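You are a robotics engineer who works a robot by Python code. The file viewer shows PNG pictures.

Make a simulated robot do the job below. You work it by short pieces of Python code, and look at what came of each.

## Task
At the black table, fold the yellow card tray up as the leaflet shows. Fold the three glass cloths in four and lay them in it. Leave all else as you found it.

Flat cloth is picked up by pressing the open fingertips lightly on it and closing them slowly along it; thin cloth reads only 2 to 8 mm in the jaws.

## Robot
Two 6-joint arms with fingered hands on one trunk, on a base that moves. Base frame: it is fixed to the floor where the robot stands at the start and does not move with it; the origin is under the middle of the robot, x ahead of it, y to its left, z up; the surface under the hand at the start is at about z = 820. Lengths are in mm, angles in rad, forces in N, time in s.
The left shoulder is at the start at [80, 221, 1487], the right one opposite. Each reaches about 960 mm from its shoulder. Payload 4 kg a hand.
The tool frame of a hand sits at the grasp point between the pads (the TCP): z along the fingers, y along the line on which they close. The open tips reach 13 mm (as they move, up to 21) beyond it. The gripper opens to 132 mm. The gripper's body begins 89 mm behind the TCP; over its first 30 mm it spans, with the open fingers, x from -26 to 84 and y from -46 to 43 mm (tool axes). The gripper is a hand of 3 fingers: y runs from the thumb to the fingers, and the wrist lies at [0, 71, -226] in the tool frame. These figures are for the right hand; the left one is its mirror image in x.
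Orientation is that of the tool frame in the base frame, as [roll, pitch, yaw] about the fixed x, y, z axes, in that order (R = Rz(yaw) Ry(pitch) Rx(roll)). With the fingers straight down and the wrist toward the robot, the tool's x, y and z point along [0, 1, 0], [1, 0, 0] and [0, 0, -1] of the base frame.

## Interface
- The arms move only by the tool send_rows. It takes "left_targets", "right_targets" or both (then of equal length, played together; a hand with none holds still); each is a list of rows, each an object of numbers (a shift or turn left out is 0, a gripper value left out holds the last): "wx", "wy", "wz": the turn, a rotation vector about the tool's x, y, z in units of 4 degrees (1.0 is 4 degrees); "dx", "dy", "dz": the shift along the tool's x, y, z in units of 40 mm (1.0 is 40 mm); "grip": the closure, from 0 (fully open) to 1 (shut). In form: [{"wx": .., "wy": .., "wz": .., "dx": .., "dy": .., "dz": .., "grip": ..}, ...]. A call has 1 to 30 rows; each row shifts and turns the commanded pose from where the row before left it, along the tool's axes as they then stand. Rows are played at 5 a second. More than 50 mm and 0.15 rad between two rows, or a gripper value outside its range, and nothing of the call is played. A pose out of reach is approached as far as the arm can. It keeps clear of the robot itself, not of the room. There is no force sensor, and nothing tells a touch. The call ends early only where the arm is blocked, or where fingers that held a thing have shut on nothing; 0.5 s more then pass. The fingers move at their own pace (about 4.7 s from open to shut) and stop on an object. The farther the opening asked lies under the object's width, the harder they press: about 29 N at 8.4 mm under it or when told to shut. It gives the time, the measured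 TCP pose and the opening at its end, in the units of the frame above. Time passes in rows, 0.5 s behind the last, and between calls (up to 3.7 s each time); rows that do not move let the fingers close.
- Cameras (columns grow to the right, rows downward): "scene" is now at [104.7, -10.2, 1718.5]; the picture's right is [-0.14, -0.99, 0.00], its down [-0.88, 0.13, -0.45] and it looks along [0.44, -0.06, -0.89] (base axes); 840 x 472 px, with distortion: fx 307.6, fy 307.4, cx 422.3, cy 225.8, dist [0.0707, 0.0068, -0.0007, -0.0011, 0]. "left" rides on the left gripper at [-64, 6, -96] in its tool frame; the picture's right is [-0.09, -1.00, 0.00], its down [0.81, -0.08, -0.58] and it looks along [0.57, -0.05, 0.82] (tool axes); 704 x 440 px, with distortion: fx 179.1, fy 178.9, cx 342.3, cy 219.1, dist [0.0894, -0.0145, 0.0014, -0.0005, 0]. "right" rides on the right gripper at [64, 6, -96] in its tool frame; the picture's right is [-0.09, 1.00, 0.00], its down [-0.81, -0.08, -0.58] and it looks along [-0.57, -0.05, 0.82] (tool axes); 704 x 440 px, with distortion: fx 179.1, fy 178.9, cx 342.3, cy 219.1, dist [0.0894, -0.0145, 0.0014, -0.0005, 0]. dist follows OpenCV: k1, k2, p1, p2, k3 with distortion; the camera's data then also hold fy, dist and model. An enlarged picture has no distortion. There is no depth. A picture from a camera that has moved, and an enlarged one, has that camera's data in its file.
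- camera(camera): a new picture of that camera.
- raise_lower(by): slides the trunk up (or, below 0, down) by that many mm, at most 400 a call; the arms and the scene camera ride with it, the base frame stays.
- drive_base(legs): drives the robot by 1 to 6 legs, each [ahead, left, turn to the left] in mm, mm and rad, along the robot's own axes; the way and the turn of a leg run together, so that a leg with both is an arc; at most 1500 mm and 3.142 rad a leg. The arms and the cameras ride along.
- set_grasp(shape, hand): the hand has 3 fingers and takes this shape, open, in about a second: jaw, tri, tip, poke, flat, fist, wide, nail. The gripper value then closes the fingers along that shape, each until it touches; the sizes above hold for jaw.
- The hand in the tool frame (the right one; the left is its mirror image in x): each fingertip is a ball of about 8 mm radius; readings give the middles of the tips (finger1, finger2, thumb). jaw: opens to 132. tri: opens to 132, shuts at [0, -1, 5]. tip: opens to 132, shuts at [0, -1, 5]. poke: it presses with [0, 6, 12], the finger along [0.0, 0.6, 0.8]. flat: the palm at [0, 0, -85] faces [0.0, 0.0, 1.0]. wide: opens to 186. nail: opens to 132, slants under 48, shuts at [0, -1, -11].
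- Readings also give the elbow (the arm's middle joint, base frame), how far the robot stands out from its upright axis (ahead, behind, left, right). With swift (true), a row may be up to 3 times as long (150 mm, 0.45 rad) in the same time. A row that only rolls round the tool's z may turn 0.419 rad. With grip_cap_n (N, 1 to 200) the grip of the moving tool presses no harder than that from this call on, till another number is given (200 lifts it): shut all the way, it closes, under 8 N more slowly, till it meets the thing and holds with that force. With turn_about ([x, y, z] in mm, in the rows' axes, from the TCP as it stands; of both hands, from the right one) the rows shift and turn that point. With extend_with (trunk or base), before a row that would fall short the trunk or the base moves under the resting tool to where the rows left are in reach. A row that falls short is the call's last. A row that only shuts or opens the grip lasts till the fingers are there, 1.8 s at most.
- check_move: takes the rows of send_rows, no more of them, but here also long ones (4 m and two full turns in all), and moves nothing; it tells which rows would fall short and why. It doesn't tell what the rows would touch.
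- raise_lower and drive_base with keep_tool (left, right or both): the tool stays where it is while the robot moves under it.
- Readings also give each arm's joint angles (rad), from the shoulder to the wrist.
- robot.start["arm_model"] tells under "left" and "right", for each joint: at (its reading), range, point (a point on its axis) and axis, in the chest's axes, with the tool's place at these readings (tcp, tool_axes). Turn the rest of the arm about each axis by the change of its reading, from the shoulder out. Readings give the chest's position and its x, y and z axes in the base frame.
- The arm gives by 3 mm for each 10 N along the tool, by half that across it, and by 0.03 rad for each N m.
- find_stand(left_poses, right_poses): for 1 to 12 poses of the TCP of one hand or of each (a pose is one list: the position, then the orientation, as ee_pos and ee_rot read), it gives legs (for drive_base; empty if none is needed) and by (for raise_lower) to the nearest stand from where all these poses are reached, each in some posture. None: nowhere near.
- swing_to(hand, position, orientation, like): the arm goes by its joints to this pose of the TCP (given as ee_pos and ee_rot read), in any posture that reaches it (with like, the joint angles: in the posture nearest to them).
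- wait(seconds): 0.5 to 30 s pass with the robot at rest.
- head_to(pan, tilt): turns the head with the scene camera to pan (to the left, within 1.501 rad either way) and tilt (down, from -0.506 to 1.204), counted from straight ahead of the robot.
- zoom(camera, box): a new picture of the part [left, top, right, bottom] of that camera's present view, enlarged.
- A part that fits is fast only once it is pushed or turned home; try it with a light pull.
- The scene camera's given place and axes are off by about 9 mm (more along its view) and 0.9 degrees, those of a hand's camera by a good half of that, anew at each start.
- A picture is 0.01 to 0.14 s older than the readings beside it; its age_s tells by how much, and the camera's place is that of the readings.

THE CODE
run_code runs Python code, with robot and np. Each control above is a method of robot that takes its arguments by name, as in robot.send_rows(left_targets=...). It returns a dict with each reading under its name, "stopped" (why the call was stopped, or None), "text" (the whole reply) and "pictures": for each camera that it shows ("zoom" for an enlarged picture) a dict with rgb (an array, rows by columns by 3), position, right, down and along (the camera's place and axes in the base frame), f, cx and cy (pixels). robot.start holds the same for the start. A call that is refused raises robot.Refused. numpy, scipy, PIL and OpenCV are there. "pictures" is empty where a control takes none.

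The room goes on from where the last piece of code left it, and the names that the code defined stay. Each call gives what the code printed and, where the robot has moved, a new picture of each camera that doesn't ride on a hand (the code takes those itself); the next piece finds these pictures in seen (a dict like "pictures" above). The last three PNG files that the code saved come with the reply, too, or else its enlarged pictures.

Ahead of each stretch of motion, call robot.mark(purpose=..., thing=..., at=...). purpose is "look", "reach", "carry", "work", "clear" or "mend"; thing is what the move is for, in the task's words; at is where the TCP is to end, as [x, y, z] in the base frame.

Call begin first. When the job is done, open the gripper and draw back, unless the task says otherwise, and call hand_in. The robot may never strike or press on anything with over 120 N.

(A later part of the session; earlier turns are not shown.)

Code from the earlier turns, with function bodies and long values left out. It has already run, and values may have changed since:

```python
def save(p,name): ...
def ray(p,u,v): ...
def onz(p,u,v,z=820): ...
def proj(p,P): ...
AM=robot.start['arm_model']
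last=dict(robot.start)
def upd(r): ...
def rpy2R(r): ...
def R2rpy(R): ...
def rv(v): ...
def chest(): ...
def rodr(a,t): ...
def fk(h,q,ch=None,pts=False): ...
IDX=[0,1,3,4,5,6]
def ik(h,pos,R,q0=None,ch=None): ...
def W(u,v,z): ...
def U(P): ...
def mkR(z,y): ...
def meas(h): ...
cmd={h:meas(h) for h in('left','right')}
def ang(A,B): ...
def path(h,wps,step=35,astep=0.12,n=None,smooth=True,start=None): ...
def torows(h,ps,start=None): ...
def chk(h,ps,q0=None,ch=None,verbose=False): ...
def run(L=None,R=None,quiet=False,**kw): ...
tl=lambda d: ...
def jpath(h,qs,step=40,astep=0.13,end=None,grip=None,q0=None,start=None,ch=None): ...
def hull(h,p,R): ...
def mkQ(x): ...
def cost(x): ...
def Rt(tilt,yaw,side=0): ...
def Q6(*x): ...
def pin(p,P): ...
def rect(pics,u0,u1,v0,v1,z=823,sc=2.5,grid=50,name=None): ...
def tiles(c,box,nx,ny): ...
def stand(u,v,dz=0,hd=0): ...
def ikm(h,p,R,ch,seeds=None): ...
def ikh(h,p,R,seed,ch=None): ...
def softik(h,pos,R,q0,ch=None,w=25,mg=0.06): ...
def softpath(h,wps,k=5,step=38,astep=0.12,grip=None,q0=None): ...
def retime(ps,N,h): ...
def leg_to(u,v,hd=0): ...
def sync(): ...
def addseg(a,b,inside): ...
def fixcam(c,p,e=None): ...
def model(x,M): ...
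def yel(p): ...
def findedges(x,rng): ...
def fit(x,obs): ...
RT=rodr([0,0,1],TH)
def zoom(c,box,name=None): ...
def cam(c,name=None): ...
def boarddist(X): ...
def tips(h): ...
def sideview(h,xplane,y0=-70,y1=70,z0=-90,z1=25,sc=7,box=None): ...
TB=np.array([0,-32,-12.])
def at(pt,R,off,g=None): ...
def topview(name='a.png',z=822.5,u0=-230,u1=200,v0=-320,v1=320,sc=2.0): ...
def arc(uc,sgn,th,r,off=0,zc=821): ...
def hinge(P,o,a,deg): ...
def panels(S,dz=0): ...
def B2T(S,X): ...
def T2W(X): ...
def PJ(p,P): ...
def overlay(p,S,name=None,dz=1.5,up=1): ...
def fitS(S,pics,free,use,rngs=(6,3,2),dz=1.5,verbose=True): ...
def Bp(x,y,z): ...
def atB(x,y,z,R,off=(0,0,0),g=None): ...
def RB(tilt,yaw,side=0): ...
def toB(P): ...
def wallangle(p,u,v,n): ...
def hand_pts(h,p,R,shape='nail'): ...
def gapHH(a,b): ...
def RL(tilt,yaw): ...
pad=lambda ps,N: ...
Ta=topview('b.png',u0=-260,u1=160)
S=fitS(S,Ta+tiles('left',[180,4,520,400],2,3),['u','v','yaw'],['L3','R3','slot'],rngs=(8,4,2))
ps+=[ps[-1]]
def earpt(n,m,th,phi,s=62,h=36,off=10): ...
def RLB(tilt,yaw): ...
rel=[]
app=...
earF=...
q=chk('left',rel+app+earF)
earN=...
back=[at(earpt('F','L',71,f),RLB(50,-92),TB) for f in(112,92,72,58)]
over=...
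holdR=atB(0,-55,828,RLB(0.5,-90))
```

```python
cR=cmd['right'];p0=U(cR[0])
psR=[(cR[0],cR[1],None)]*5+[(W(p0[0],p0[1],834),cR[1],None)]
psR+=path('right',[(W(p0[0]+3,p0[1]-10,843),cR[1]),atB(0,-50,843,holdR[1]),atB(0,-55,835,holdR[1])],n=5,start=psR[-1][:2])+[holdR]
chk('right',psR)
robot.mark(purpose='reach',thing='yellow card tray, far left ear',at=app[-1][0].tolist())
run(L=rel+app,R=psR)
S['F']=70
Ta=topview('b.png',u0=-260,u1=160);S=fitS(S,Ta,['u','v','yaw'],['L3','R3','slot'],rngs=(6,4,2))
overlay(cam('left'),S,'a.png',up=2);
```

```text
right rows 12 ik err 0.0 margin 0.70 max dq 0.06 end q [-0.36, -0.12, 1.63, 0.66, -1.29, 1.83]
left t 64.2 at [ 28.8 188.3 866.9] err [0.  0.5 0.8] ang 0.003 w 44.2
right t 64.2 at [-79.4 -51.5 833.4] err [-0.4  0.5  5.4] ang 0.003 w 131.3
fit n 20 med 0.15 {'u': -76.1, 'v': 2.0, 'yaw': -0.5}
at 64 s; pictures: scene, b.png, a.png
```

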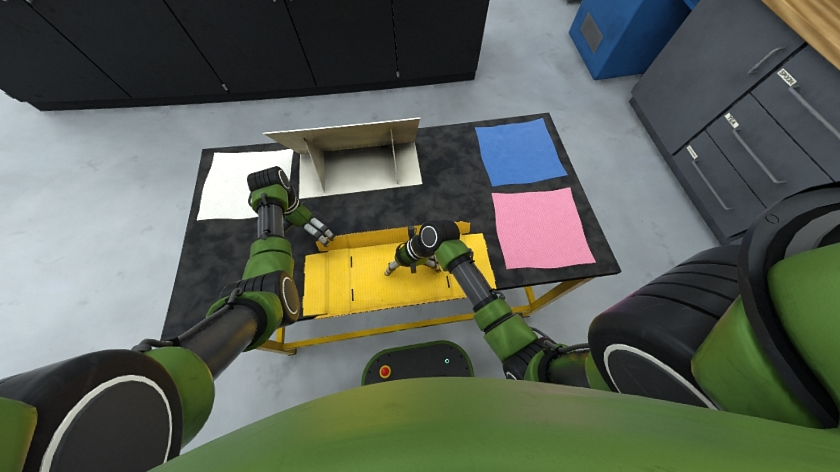

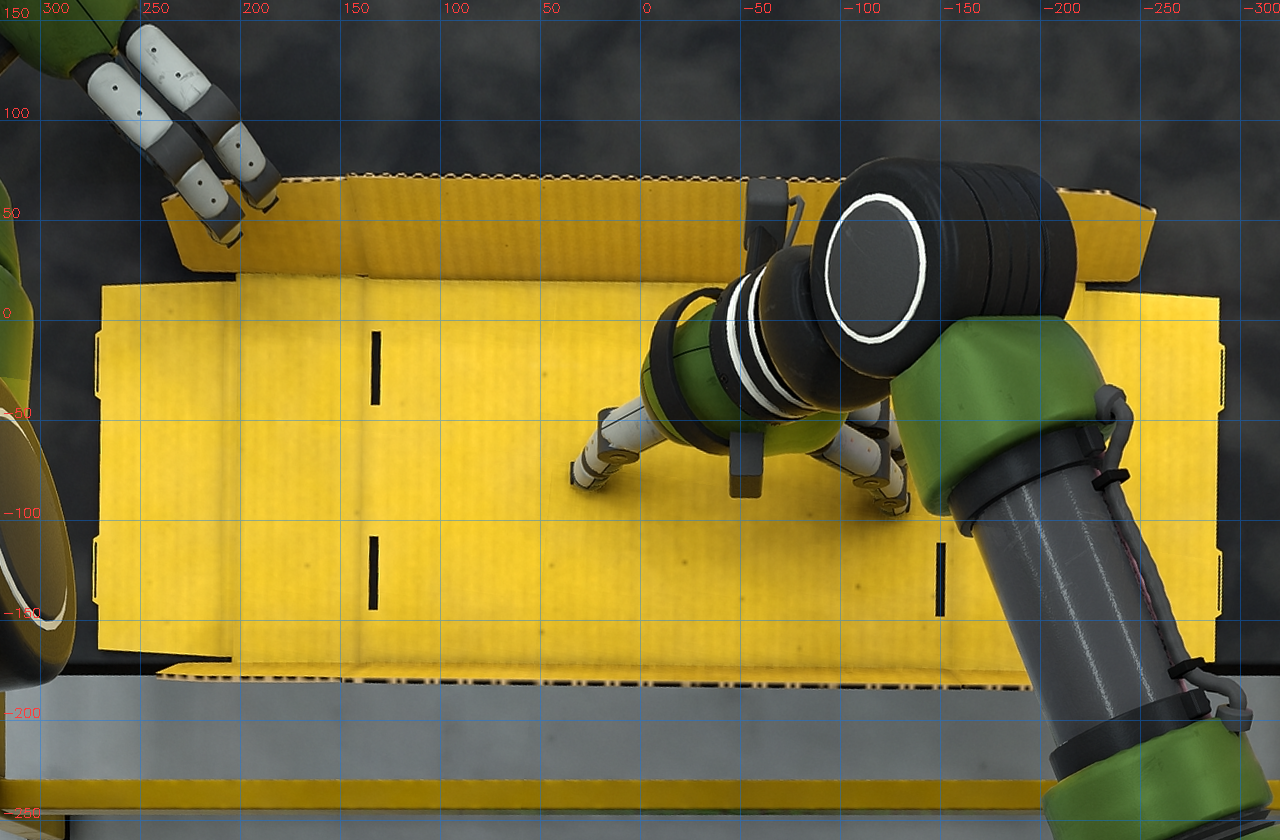

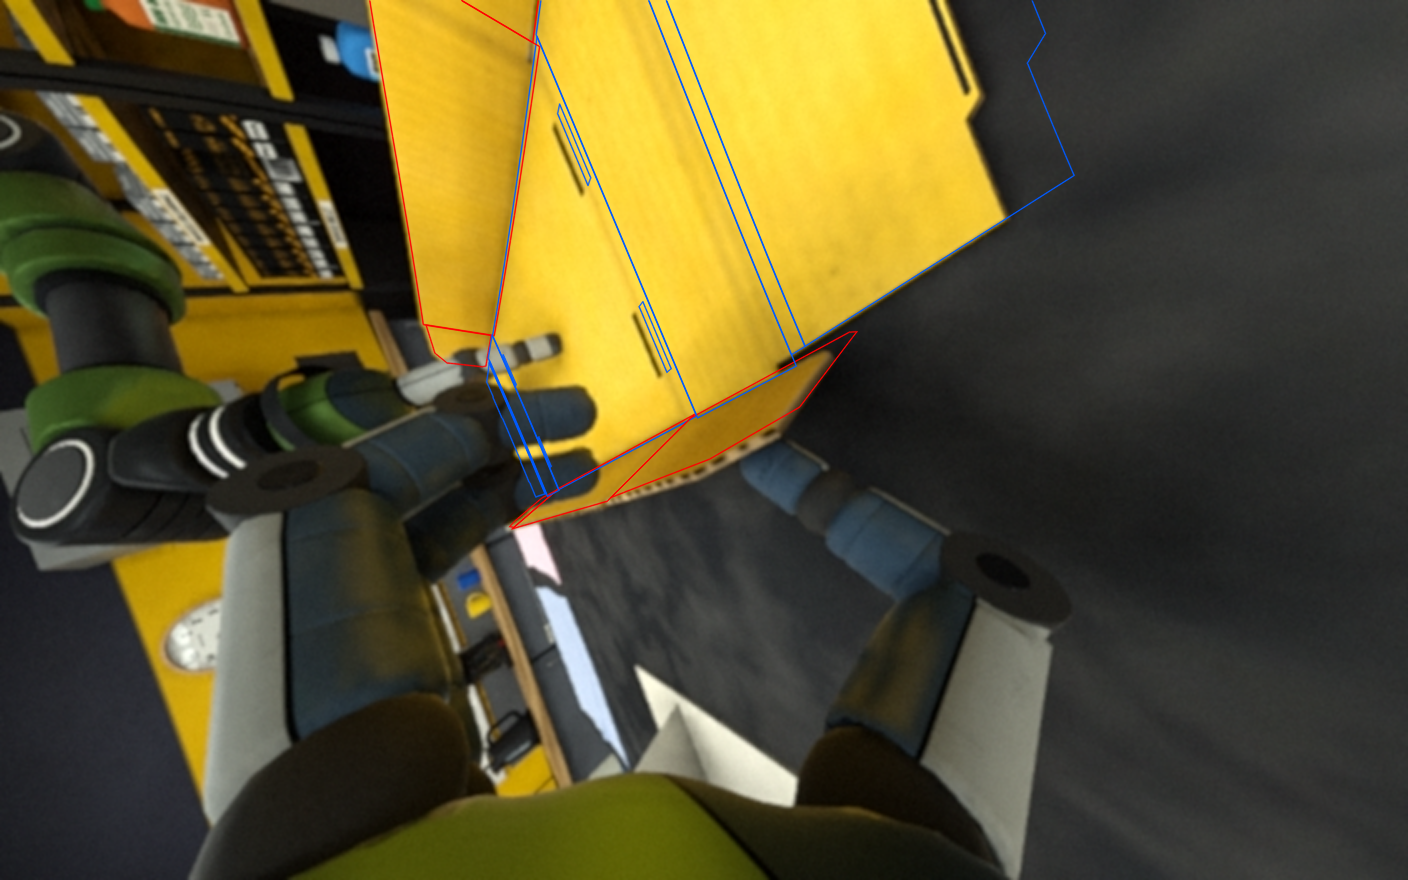

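```python
S.update(u=-77,v=-8.7,yaw=-0.7)
S=fitS(S,Ta,['u','v','yaw'],['L3','R3','slot'],rngs=(5,3,2))
print(toB(tips('right')))
earF=[at(earpt('F','L',np.interp(f,[0,40,130],[73,77,72]),f),RLB(50,np.interp(f,[0,130],[-135,-92])),TB) for f in np.arange(0,132.1,12)]
earF+=earF[-1:]
robot.mark(purpose='work',thing='yellow card tray, far left ear',at=earF[-1][0].tolist())
run(L=earF)
S['FL']=128
Ta=topview('b.png',u0=-260,u1=160);S=fitS(S,Ta,['u','v','yaw'],['L3','R3','slot'],rngs=(6,4,2))
overlay(cam('left'),S,'a.png',up=2);overlay(cam('right'),S,'c.png',up=2);
```

```text
fit n 82 med 0.25 {'u': -76.5, 'v': -8.8, 'yaw': -0.6}
[[   9.  -117.   829.5]
 [ -14.8 -116.   828.9]
 [  -1.9   34.6  828.9]]
left t 68.2 at [-17.9  71.7 888.6] err [ 0.8 -0.6  0.5] ang 0.005 w 44.0
fit n 58 med 0.28 {'u': -76.7, 'v': -8.8, 'yaw': -0.6}
at 68 s; pictures: scene, b.png, a.png, c.png
```

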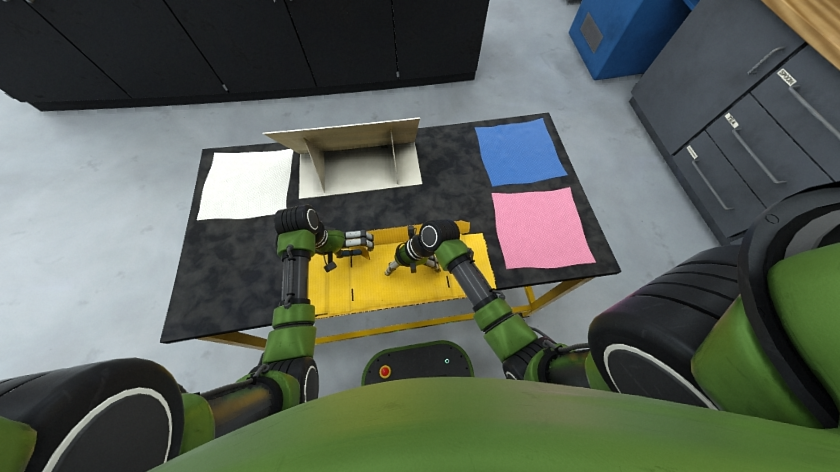

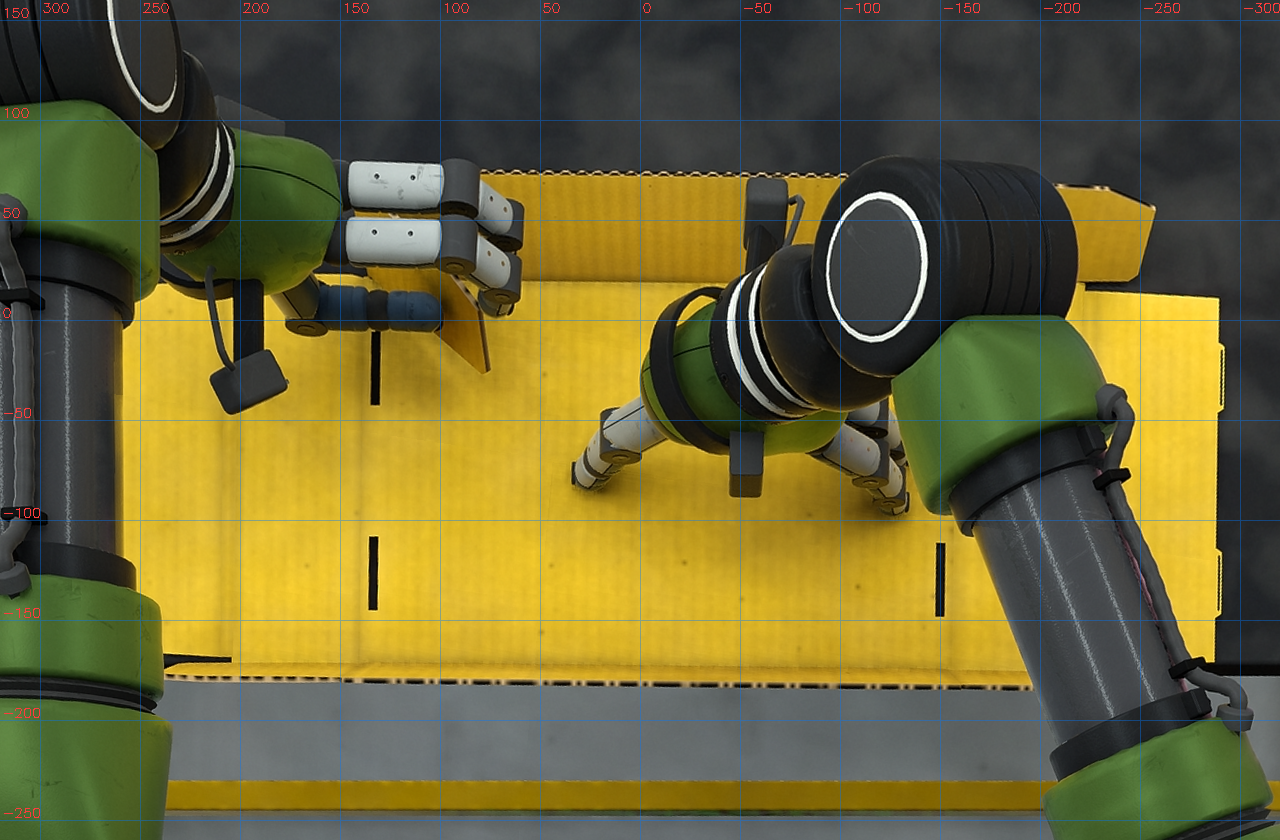

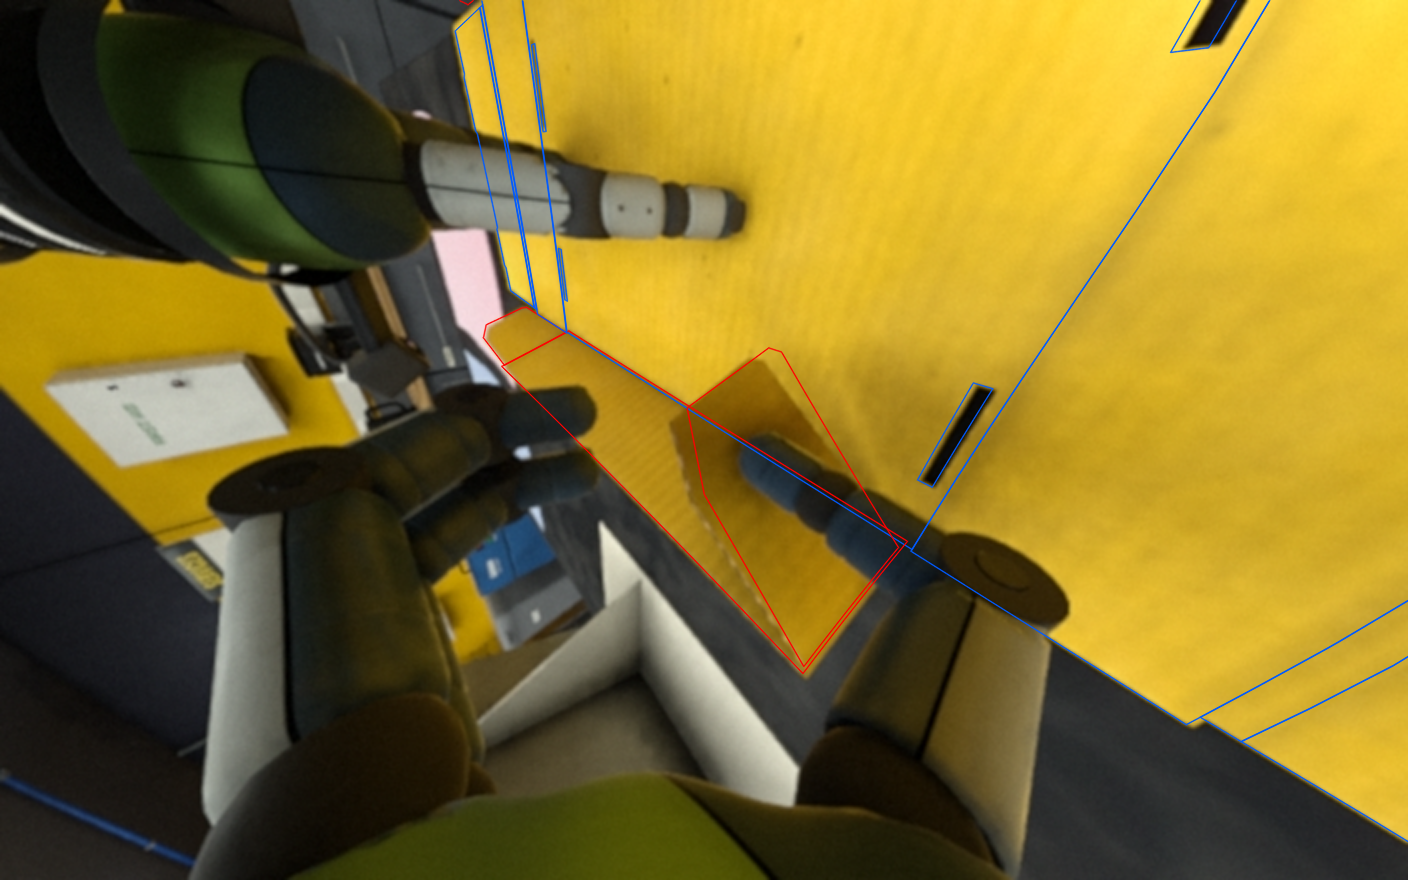

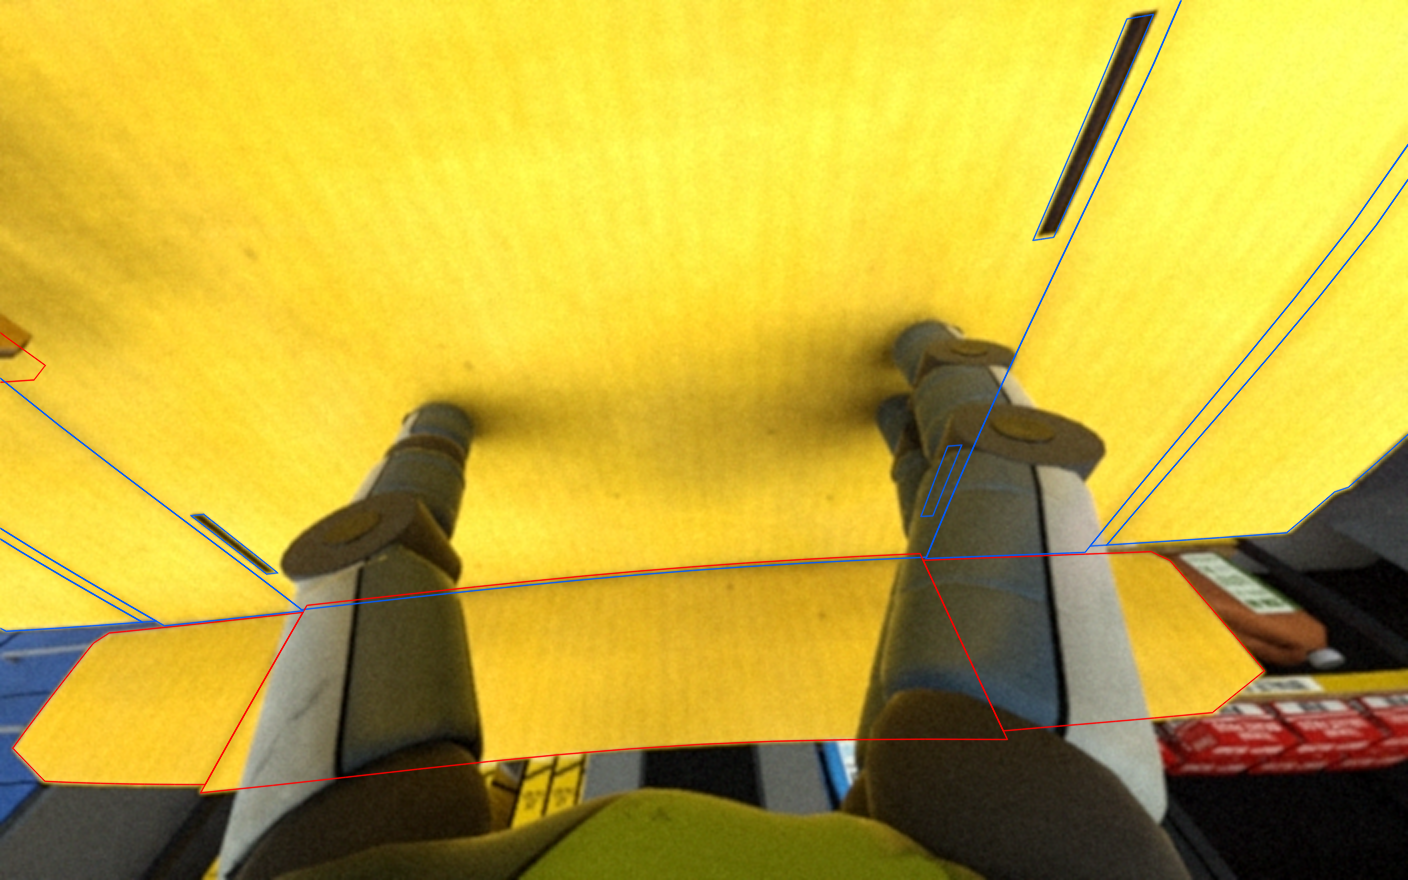

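```python
earN=[at(earpt('N','L',np.interp(f,[0,40,130],[73,77,72]),f),RLB(50,np.interp(f,[0,130],[-58,-88])),TB) for f in np.arange(0,132.1,12)]
back=[at(earpt('F','L',71,f),RLB(50,-92),TB) for f in(112,92,72,56)]
over=path('left',[atB(10,212,893,RLB(50,-82),TB),atB(-100,212,903,RLB(50,-66),TB),atB(-136,209,885,RLB(50,-60),TB),at(earpt('N','L',71,0,off=17),RLB(50,-58),TB)],start=back[-1][:2],step=28)
backN=[at(earpt('N','L',71,f),RLB(50,-88),TB) for f in(132,112,92,72,54)]
robot.mark(purpose='reach',thing='yellow card tray, near left ear',at=over[-1][0].tolist())
run(L=back+over)
robot.mark(purpose='work',thing='yellow card tray, near left ear',at=earN[-1][0].tolist())
run(L=earN+backN)
S['FL']=69;S['NL']=69
Ta=topview('b.png',u0=-260,u1=160);S=fitS(S,Ta,['u','v','yaw'],['L3','R3','slot'],rngs=(6,4,2))
overlay(cam('left'),S,'a.png',up=2);overlay(cam('right'),S,'c.png',up=2);
```

```text
left t 70.8 at [-136.7  177.1  919.4] err [47.2  2.5 53.3] ang 0.209 w 44.2
left t 74.7 at [-99.6 146.5 939.3] err [41.3 -5.7 53.2] ang 0.208 w 44.2
fit n 73 med 0.26 {'u': -76.4, 'v': -8.8, 'yaw': -0.6}
at 75 s; pictures: scene, b.png, a.png, c.png
```

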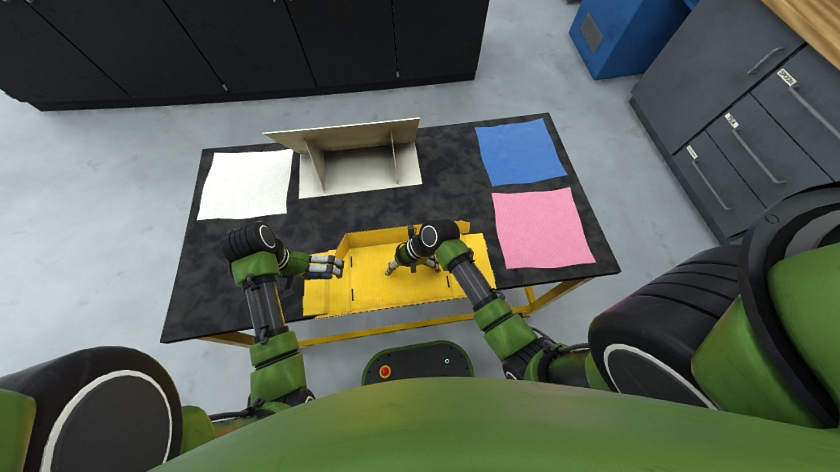

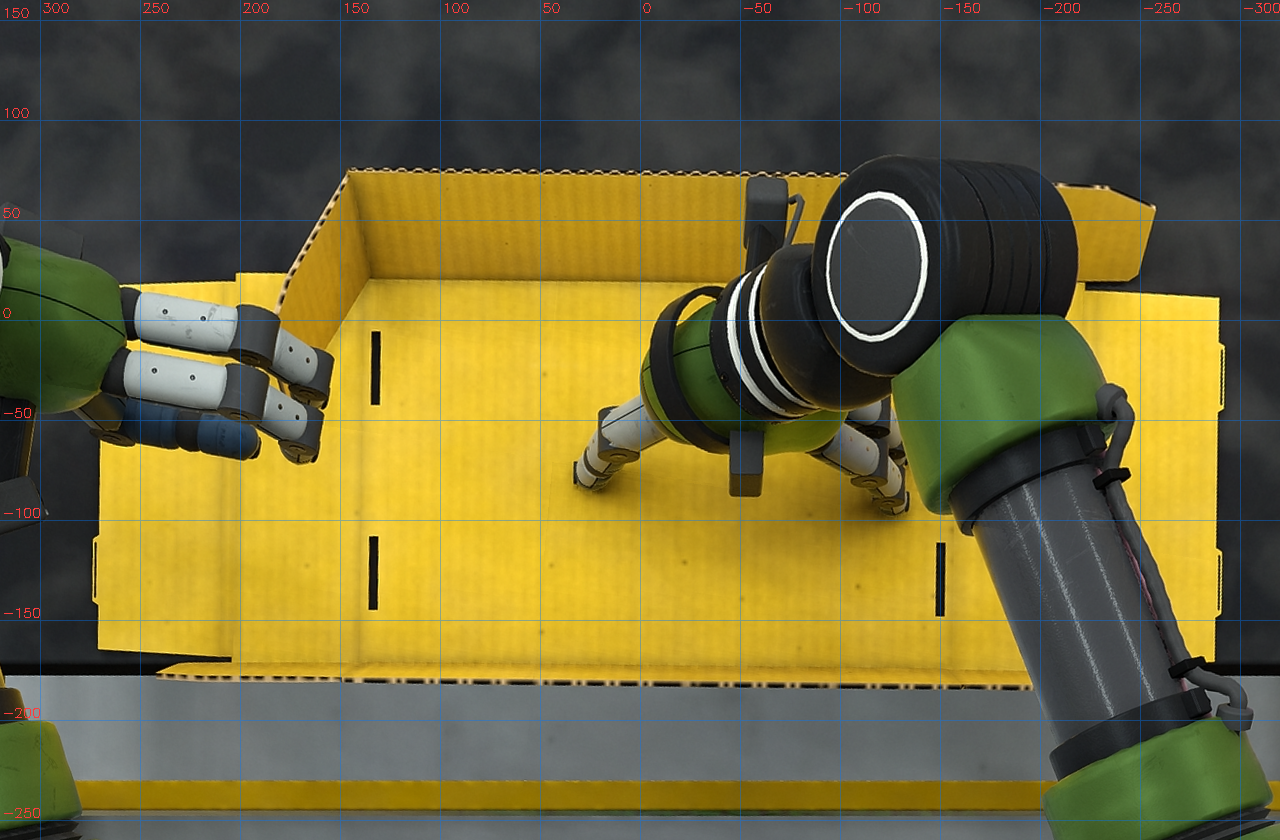

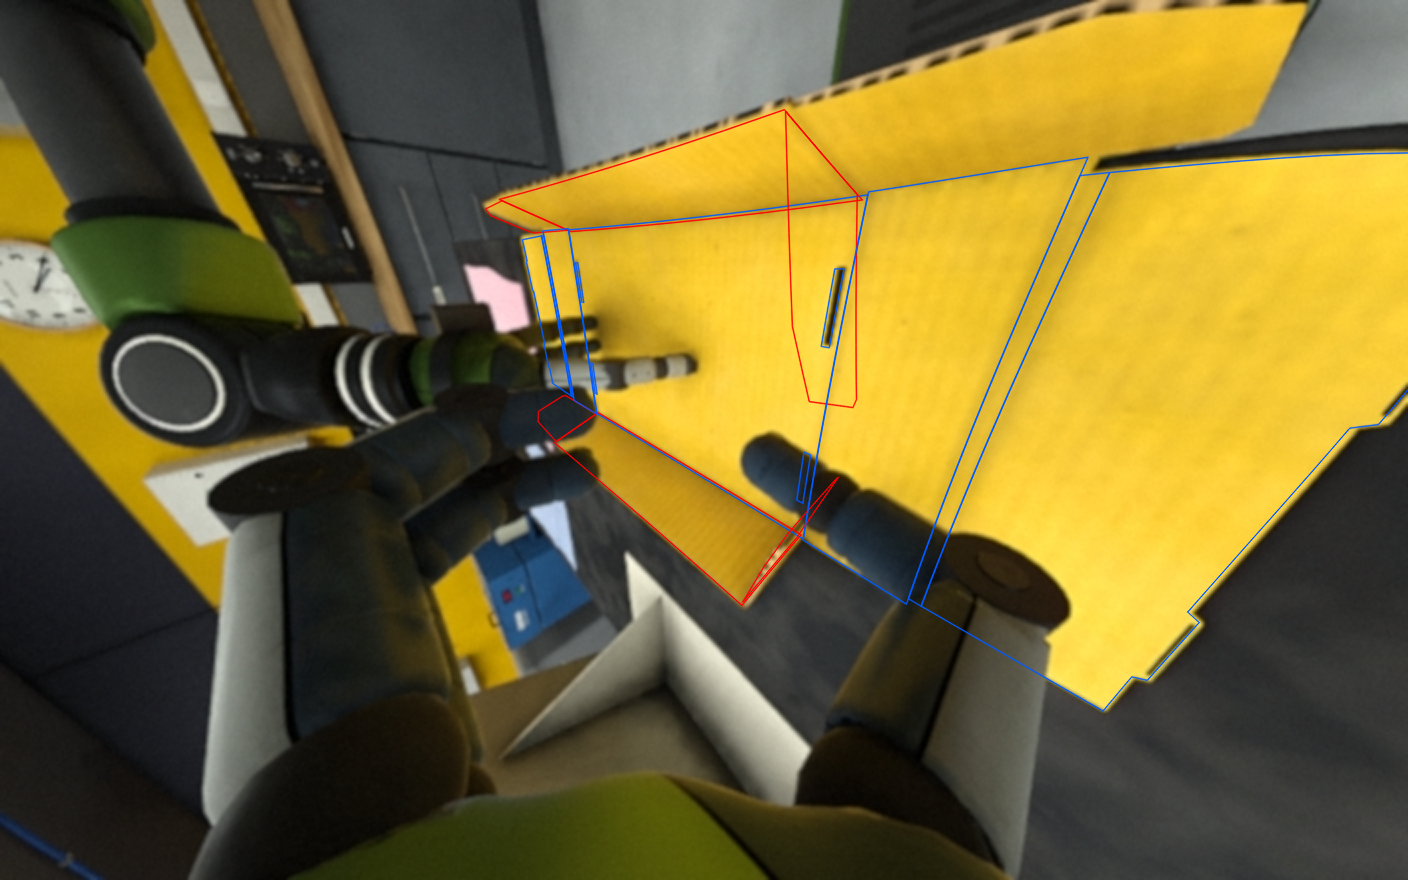

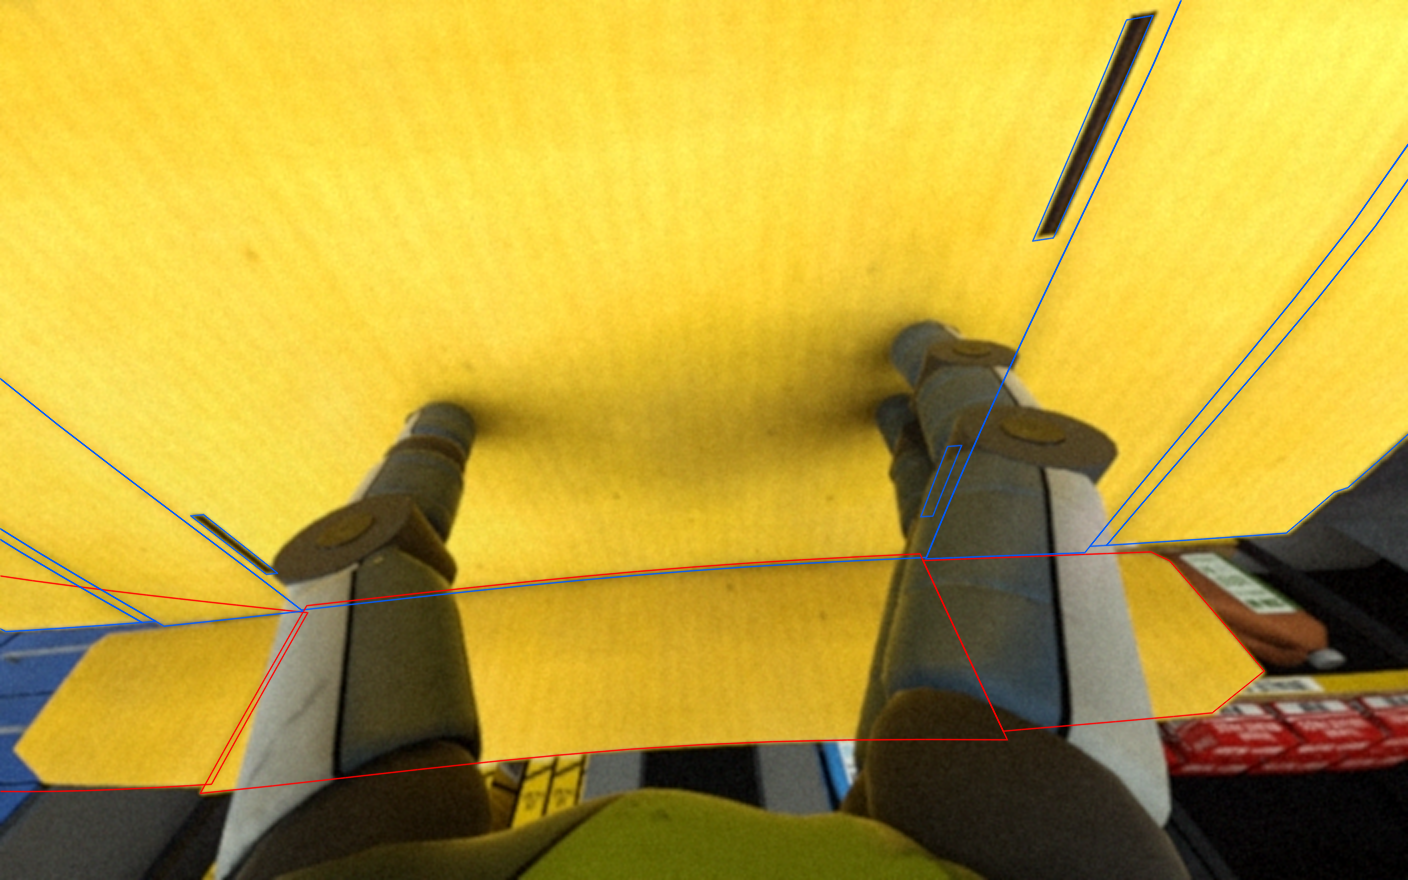

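```python
cmd['left']=meas('left');S['NL']=0
def cmv(L=None,R=None,**kw):
    N=max(len(L or []),len(R or []));a={}
    def sub(h,ps):
        ps=pad(ps,N)
        if N>30: ps=[ps[i] for i in np.unique(np.round(np.linspace(0,N-1,30)).astype(int))]
        return torows(h,ps)
    if L: a['left_targets']=sub('left',L)
    if R: a['right_targets']=sub('right',R)
    t=robot.check_move(**a)['text'];return t.startswith('every row'),t.split('\n')[0] if t.startswith('every') else '\n'.join(l for l in t.split('\n') if 'fingertips' not in l)
def run(L=None,R=None,quiet=False,tol=14,check=True,**kw):
    N=max(len(L or []),len(R or []))
    if check:
        ok,t=cmv(L,R)
        if not ok: raise RuntimeError('not run: '+t)
    if L: L=pad(L,N)
    if R: R=pad(R,N)
    for i in range(0,N,30):
        a={}
        if L: a['left_targets']=torows('left',L[i:i+30])
        if R: a['right_targets']=torows('right',R[i:i+30])
        r=upd(robot.send_rows(**a,**kw));bad=bool(r['stopped']) or 'short' in r['text']
        for h,ps in(('left',L),('right',R)):
            if ps:
                cmd[h]=ps[i:i+30][-1][:2];p,Rm=meas(h)
                if not quiet or bad: print(h,'t',last['time_s'],'at',U(p),'err',RT.T@(p-cmd[h][0]),'ang %.3f'%ang(Rm,cmd[h][1]),'w',last[h+'_gripper_width'])
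                if np.linalg.norm(p-cmd[h][0])>tol or ang(Rm,cmd[h][1])>0.09: bad=True
        if bad:
            print(r['stopped']);print(r['text'])
            raise RuntimeError('call ended off its aim')
    return r
print(last['left_joint angles'],last['left_elbow'],last['trunk travel left (down, up)'])
tst=path('left',[atB(-100,212,903,RLB(50,-66),TB),atB(-136,209,885,RLB(50,-60),TB),at(earpt('N','L',71,0,off=17),RLB(50,-58),TB)],step=28)
chk('left',tst,verbose=True);print(cmv(L=tst))
```

```text
[0.218, -0.164, 0.0, 1.927, 0.166, -1.827, -1.934] [161.0, 249.0, 1111.0] [-740.0, 100.0]
0 [-105.3  156.4  938.4] [0.27, -0.2, 1.95, 0.17, -1.81, -1.87] 0.0
1 [-115.2  164.   935.9] [0.32, -0.26, 1.99, 0.17, -1.78, -1.81] 0.0
2 [-128.3  169.6  932. ] [0.36, -0.32, 2.04, 0.17, -1.75, -1.74] 0.0
3 [-143.4  173.7  926.9] [0.41, -0.4, 2.07, 0.17, -1.7, -1.68] 0.0
4 [-159.6  176.5  920.9] [0.46, -0.48, 2.11, 0.17, -1.65, -1.63] 0.0
5 [-185.5  176.5  911. ] [0.53, -0.57, 2.13, 0.17, -1.57, -1.63] 0.0
6 [-195.2  175.5  893.6] [0.56, -0.6, 2.09, 0.17, -1.5, -1.61] 0.0
7 [-183.5  174.6  866.1] [0.51, -0.57, 2.0, 0.17, -1.43, -1.56] 0.0
left rows 8 ik err 0.0 margin 0.20 max dq 0.10 end q [0.51, -0.57, 2.0, 0.17, -1.43, -1.56]
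(False, "left hand would fall short: row 5, 6, 7 (row 5: the arm would meet the robot's body; short by 18.0 mm and 0.122 rad; no clear posture reaches the last pose from here; it does with the base 71.0 mm ahead and 71.0 to the left; it does with the tool turned by [0.244, 0.07, 0.0] rad about the base axes; with extend_with the robot looks for a place from which the rows are in reach)")
at 75 s; pictures: scene
```

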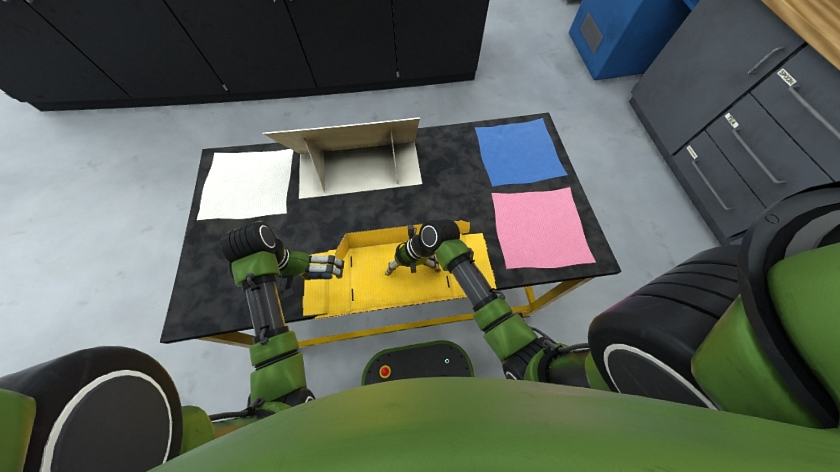

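```python
def flap(a,b,d,off=10.5,f1=0.5):
    """(w,z) of a ball on the inner wall's outer face; a=outer wall angle, b=total ridge angle"""
    e=lambda t:np.array([np.cos(np.radians(t)),np.sin(np.radians(t))])
    return 63.5*e(a)+6*e(a+b*f1)+d*e(a+b)+off*e(a+b-90)
def jawoff(op): return np.array([0,-(op/2+8.7),4.5]),np.array([0,op/2+7.7,5.0])
def endpose(sv,ub,wz,tilt,off,Sx=None,g=None):
    Sx=Sx or S
    P=B2T(Sx,[ub,sv*(148+wz[0]),wz[1]])[0]
    return at(P,RL(tilt,-90*sv+Sx['yaw']),off,g)
def stage0(sv,op=55,Sx=None):
    A,B=jawoff(op);ps=[endpose(sv,-76,(w,-12),55,A,Sx) for w in(152,136,121)]
    for a,b in[(5,0),(12,0),(22,0),(33,0),(44,0),(55,0),(66,0),(77,0),(88,2),(94,15),(96,30),(96,42)]:
        ps.append(endpose(sv,-76,flap(a,b,np.interp(a,[0,60],[51,47])),55,A,Sx))
    return ps
def twodigit(a,b,s,d=46,wA=9.8):
    B=flap(a,b,d);dw=wA-B[0];dz=np.sqrt(max(s*s-dw*dw,0));return B,np.degrees(np.arctan2(dz,dw)),B[1]-dz
for b in(20,30,45,60,75,90,105,120): print(b,twodigit(91,b,71.4))
def elbowin(h,q): return -377*np.sin(q[1]+0.104)*np.sin(q[0])
Sx=dict(S,u=-113,v=0,yaw=0);A,B=jawoff(55)
for st in[(-560,0,0),(-600,0,0),(-640,0,0),(-600,0,50)]:
    ch=stand(*st);print(st)
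    for h,sv in(('left',1),('right',-1)):
        ks=[stage0(sv,Sx=Sx)[i] for i in(0,7,14)]+[endpose(sv,0,(80,92),68,B,Sx),endpose(sv,0,(-15,110),68,B,Sx),endpose(sv,0,(-52,70),30,B,Sx),endpose(sv,0,(-3,25),0,(0,0,0),Sx)]
        ks+=[at((-77-136,sv*209,885),RL(50,-60*sv),TB),at((-77+125,sv*209,850),RL(50,-135*sv),TB)]
        o=[]
        for p,R,_ in ks:
            q,e=ik(h,p,R,Q6(0.3,0,1.6,0.17,-1.6,-1.6),ch);rg=np.array(AM[h]['range']);o.append('%d/%.2f/%d'%(elbowin(h,q),np.minimum(q-rg[:,0],rg[:,1]-q)[IDX].min(),e))
        print('  ',h,o)
```

```text
20 (array([ -8.9, 116.1]), np.float64(74.78743850363645), np.float64(47.1895830130545))
30 (array([-17.5, 114.1]), np.float64(67.56083085371192), np.float64(48.10152357200812))
45 (array([-29.3, 108.5]), np.float64(56.79959147145123), np.float64(48.755348815119525))
60 (array([-39.3, 100.1]), np.float64(46.50891029262651), np.float64(48.31870915931573))
75 (array([-46.9,  89.5]), np.float64(37.37947012489003), np.float64(46.156181730921304))
90 (array([-51.6,  77.4]), np.float64(30.688903513618367), np.float64(40.91299539644904))
105 (array([-53. ,  64.5]), np.float64(28.33803362778627), np.float64(30.581572875441722))
120 (array([-51.2,  51.7]), np.float64(31.322881967384742), np.float64(14.589665301190635))
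(-560, 0, 0)
   left ['-12/0.41/0', '8/0.20/0', '3/0.22/0', '-43/0.34/0', '-13/0.36/0', '2/0.32/0', '19/0.20/0', '36/0.44/0', '-29/0.18/6']
   right ['-12/0.41/0', '8/0.20/0', '3/0.22/0', '-43/0.34/0', '-13/0.36/0', '2/0.32/0', '19/0.20/0', '36/0.44/0', '-29/0.18/6']
(-600, 0, 0)
   left ['-29/0.44/0', '-6/0.21/0', '0/0.21/0', '-57/0.39/0', '-22/0.39/0', '6/0.33/0', '31/0.24/0', '20/0.42/0', '-27/0.18/27']
   right ['-29/0.44/0', '-6/0.21/0', '0/0.21/0', '-57/0.39/0', '-22/0.39/0', '6/0.33/0', '31/0.24/0', '20/0.42/0', '-27/0.18/28']
(-640, 0, 0)
   left ['-45/0.47/0', '-19/0.23/0', '-1/0.21/0', '-71/0.45/0', '-30/0.43/0', '9/0.36/0', '41/0.29/0', '9/0.41/0', '-25/0.18/49']
   right ['-45/0.47/0', '-19/0.23/0', '-1/0.21/0', '-71/0.45/0', '-30/0.43/0', '9/0.36/0', '40/0.29/0', '9/0.41/0', '-25/0.18/50']
(-600, 0, 50)
   left ['-39/0.60/0', '-8/0.35/0', '0/0.35/0', '-68/0.56/0', '-26/0.54/0', '6/0.48/0', '35/0.37/0', '19/0.56/0', '-25/0.18/47']
   right ['-39/0.60/0', '-8/0.35/0', '0/0.35/0', '-69/0.56/0', '-26/0.54/0', '6/0.48/0', '35/0.37/0', '19/0.56/0', '-25/0.18/47']
at 75 s; pictures: none, as the robot has not moved
```

```python
lg=leg_to(-570,0);print(lg)
robot.mark(purpose='mend',thing='yellow card tray, near left ear',at=list(map(float,last['left_ee_pos'])))
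r=upd(robot.drive_base(legs=[lg],keep_tool='both'));print(r['text']);sync()
print(U(cmd['left'][0]),U(cmd['right'][0]),tips('right'))
Ta=topview('b.png',u0=-260,u1=160);S=fitS(S,Ta,['u','v','yaw'],['L3','R3','slot'],rngs=(6,4,2))
```

```text
[-101.77124084999225, 16.352482230303828, 0.0060407826100606354]
time_s: 77.5
left_ee_pos: [448.4, 115.0, 939.3]
left_ee_rot: [2.269, 0.002, -0.464]
left_gripper_width: 44.2
left_shape: nail
left_fingertips: [[-11.4, 29.3, -10.1], [12.1, 30.0, -11.0], [0.3, -31.3, -12.5]]
left_joint angles: [0.119, 0.101, 0.0, 1.641, 0.169, -1.794, -1.847]
left_elbow: [165.0, 281.0, 1118.0]
right_ee_pos: [412.8, -80.5, 834.0]
right_ee_rot: [3.138, -0.002, -0.293]
right_gripper_width: 132.0
right_shape: jaw
right_fingertips: [[12.1, 74.2, 4.7], [-11.3, 73.5, 5.3], [-0.4, -74.9, 3.5]]
right_joint angles: [-0.237, 0.115, 0.0, 1.393, 0.686, -1.356, 1.73]
right_elbow: [53.0, -136.0, 1119.0]
trunk travel left (down, up): [-740.0, 100.0]
robot x, y, heading: [-43.9, 100.5, -0.268]
stands out: [580.0, 290.0, 320.0, 310.0]
chest position: [-44.7, 101.6, 1487.3]
chest axes: [[0.9633, -0.2686, -0.0006], [0.2686, 0.9633, -0.0005], [0.0007, 0.0003, 1.0]]
head pan, tilt: [-0.143, 1.103]
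[-98.1 147.  939.3] [-78.7 -50.8 834. ] [[ -67.7 -125.2  829.6]
 [ -91.1 -124.1  828.9]
 [ -77.9   24.1  830.2]]
fit n 68 med 0.28 {'u': -76.3, 'v': -8.9, 'yaw': -0.5}
at 78 s; pictures: scene, b.png
```

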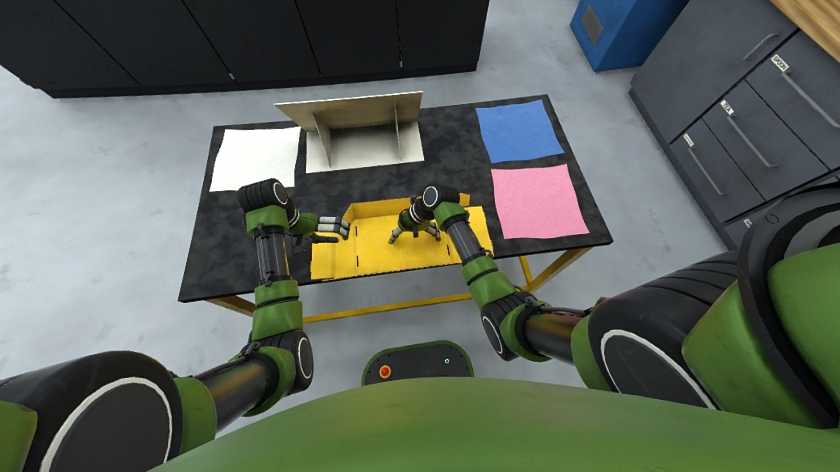

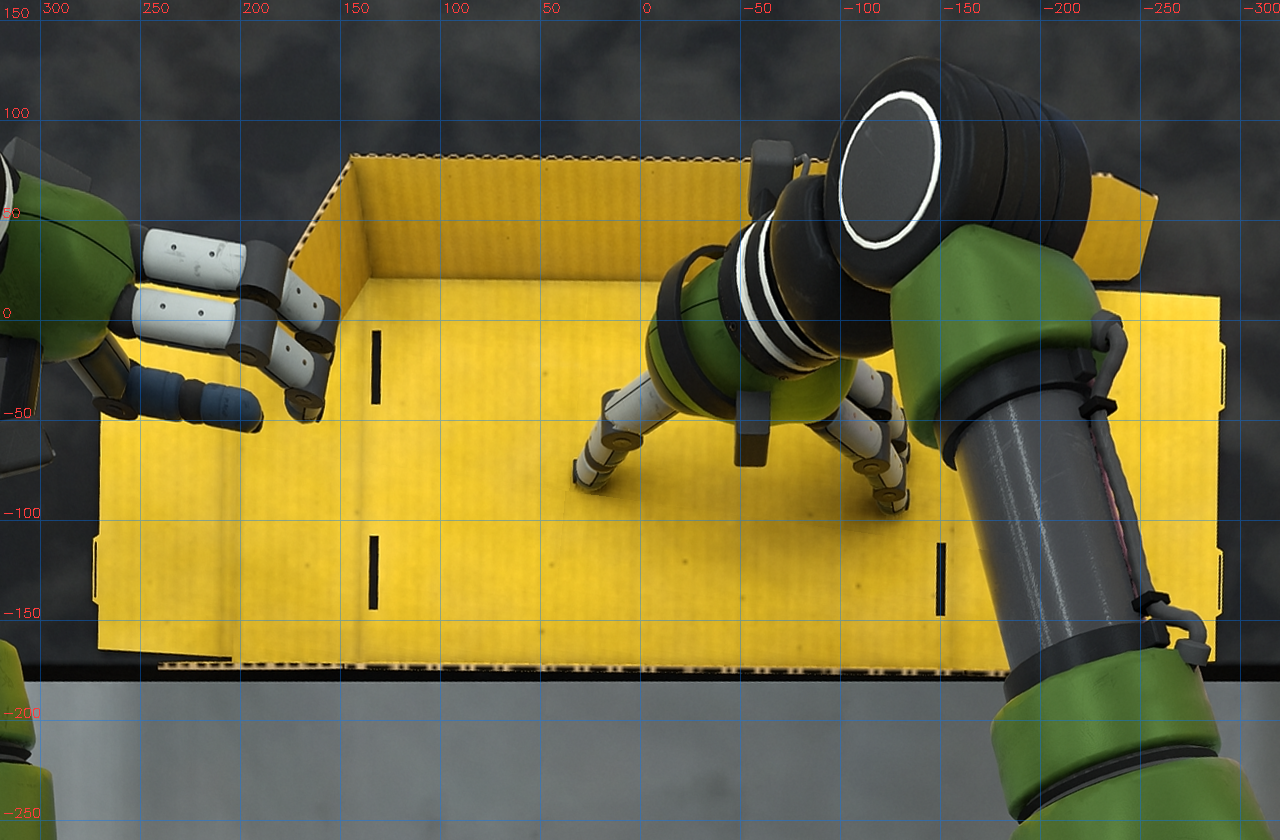

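```python
earN=[at(earpt('N','L',np.interp(f,[0,40,130],[73,77,72]),f),RLB(50,np.interp(f,[0,130],[-62,-88])),TB) for f in np.arange(0,132.1,12)]
over=path('left',[atB(-100,210,905,RLB(50,-70),TB),atB(-136,209,885,RLB(50,-64),TB),at(earpt('N','L',71,0,off=17),RLB(50,-62),TB)],step=28)
backN=[at(earpt('N','L',71,f),RLB(50,-88),TB) for f in(132,112,92,72,54)]
print(cmv(L=over+earN+backN))
p0=U(cmd['right'][0])
robot.mark(purpose='reach',thing='yellow card tray, near left ear',at=over[-1][0].tolist())
run(L=over,R=[(W(p0[0],p0[1],z),cmd['right'][1],None) for z in(831,829)])
robot.mark(purpose='work',thing='yellow card tray, near left ear',at=earN[-1][0].tolist())
run(L=earN+backN)
S['FL']=69;S['NL']=69
Ta=topview('b.png',u0=-260,u1=160);S=fitS(S,Ta,['u','v','yaw'],['L3','R3','slot'],rngs=(6,4,2))
overlay(cam('left'),S,'a.png',up=2);print(last['right_fingertips'])
```

```text
(True, 'every row is in reach')
left t 79.7 at [-185.6  173.3  865.8] err [-0.2 -0.1 -0.3] ang 0.004 w 44.2
right t 79.7 at [-78.4 -50.9 833.9] err [ 0.2 -0.1  4.9] ang 0.000 w 130.7
left t 83.6 at [-140.7  151.9  886.5] err [-0.1 -0.1  0.4] ang 0.005 w 43.8
fit n 71 med 0.33 {'u': -75.9, 'v': -9.0, 'yaw': -0.6}
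[[12.1, 74.2, 4.7], [-11.8, 74.1, 5.6], [-0.4, -74.9, 3.5]]
at 84 s; pictures: scene, b.png, a.png
```

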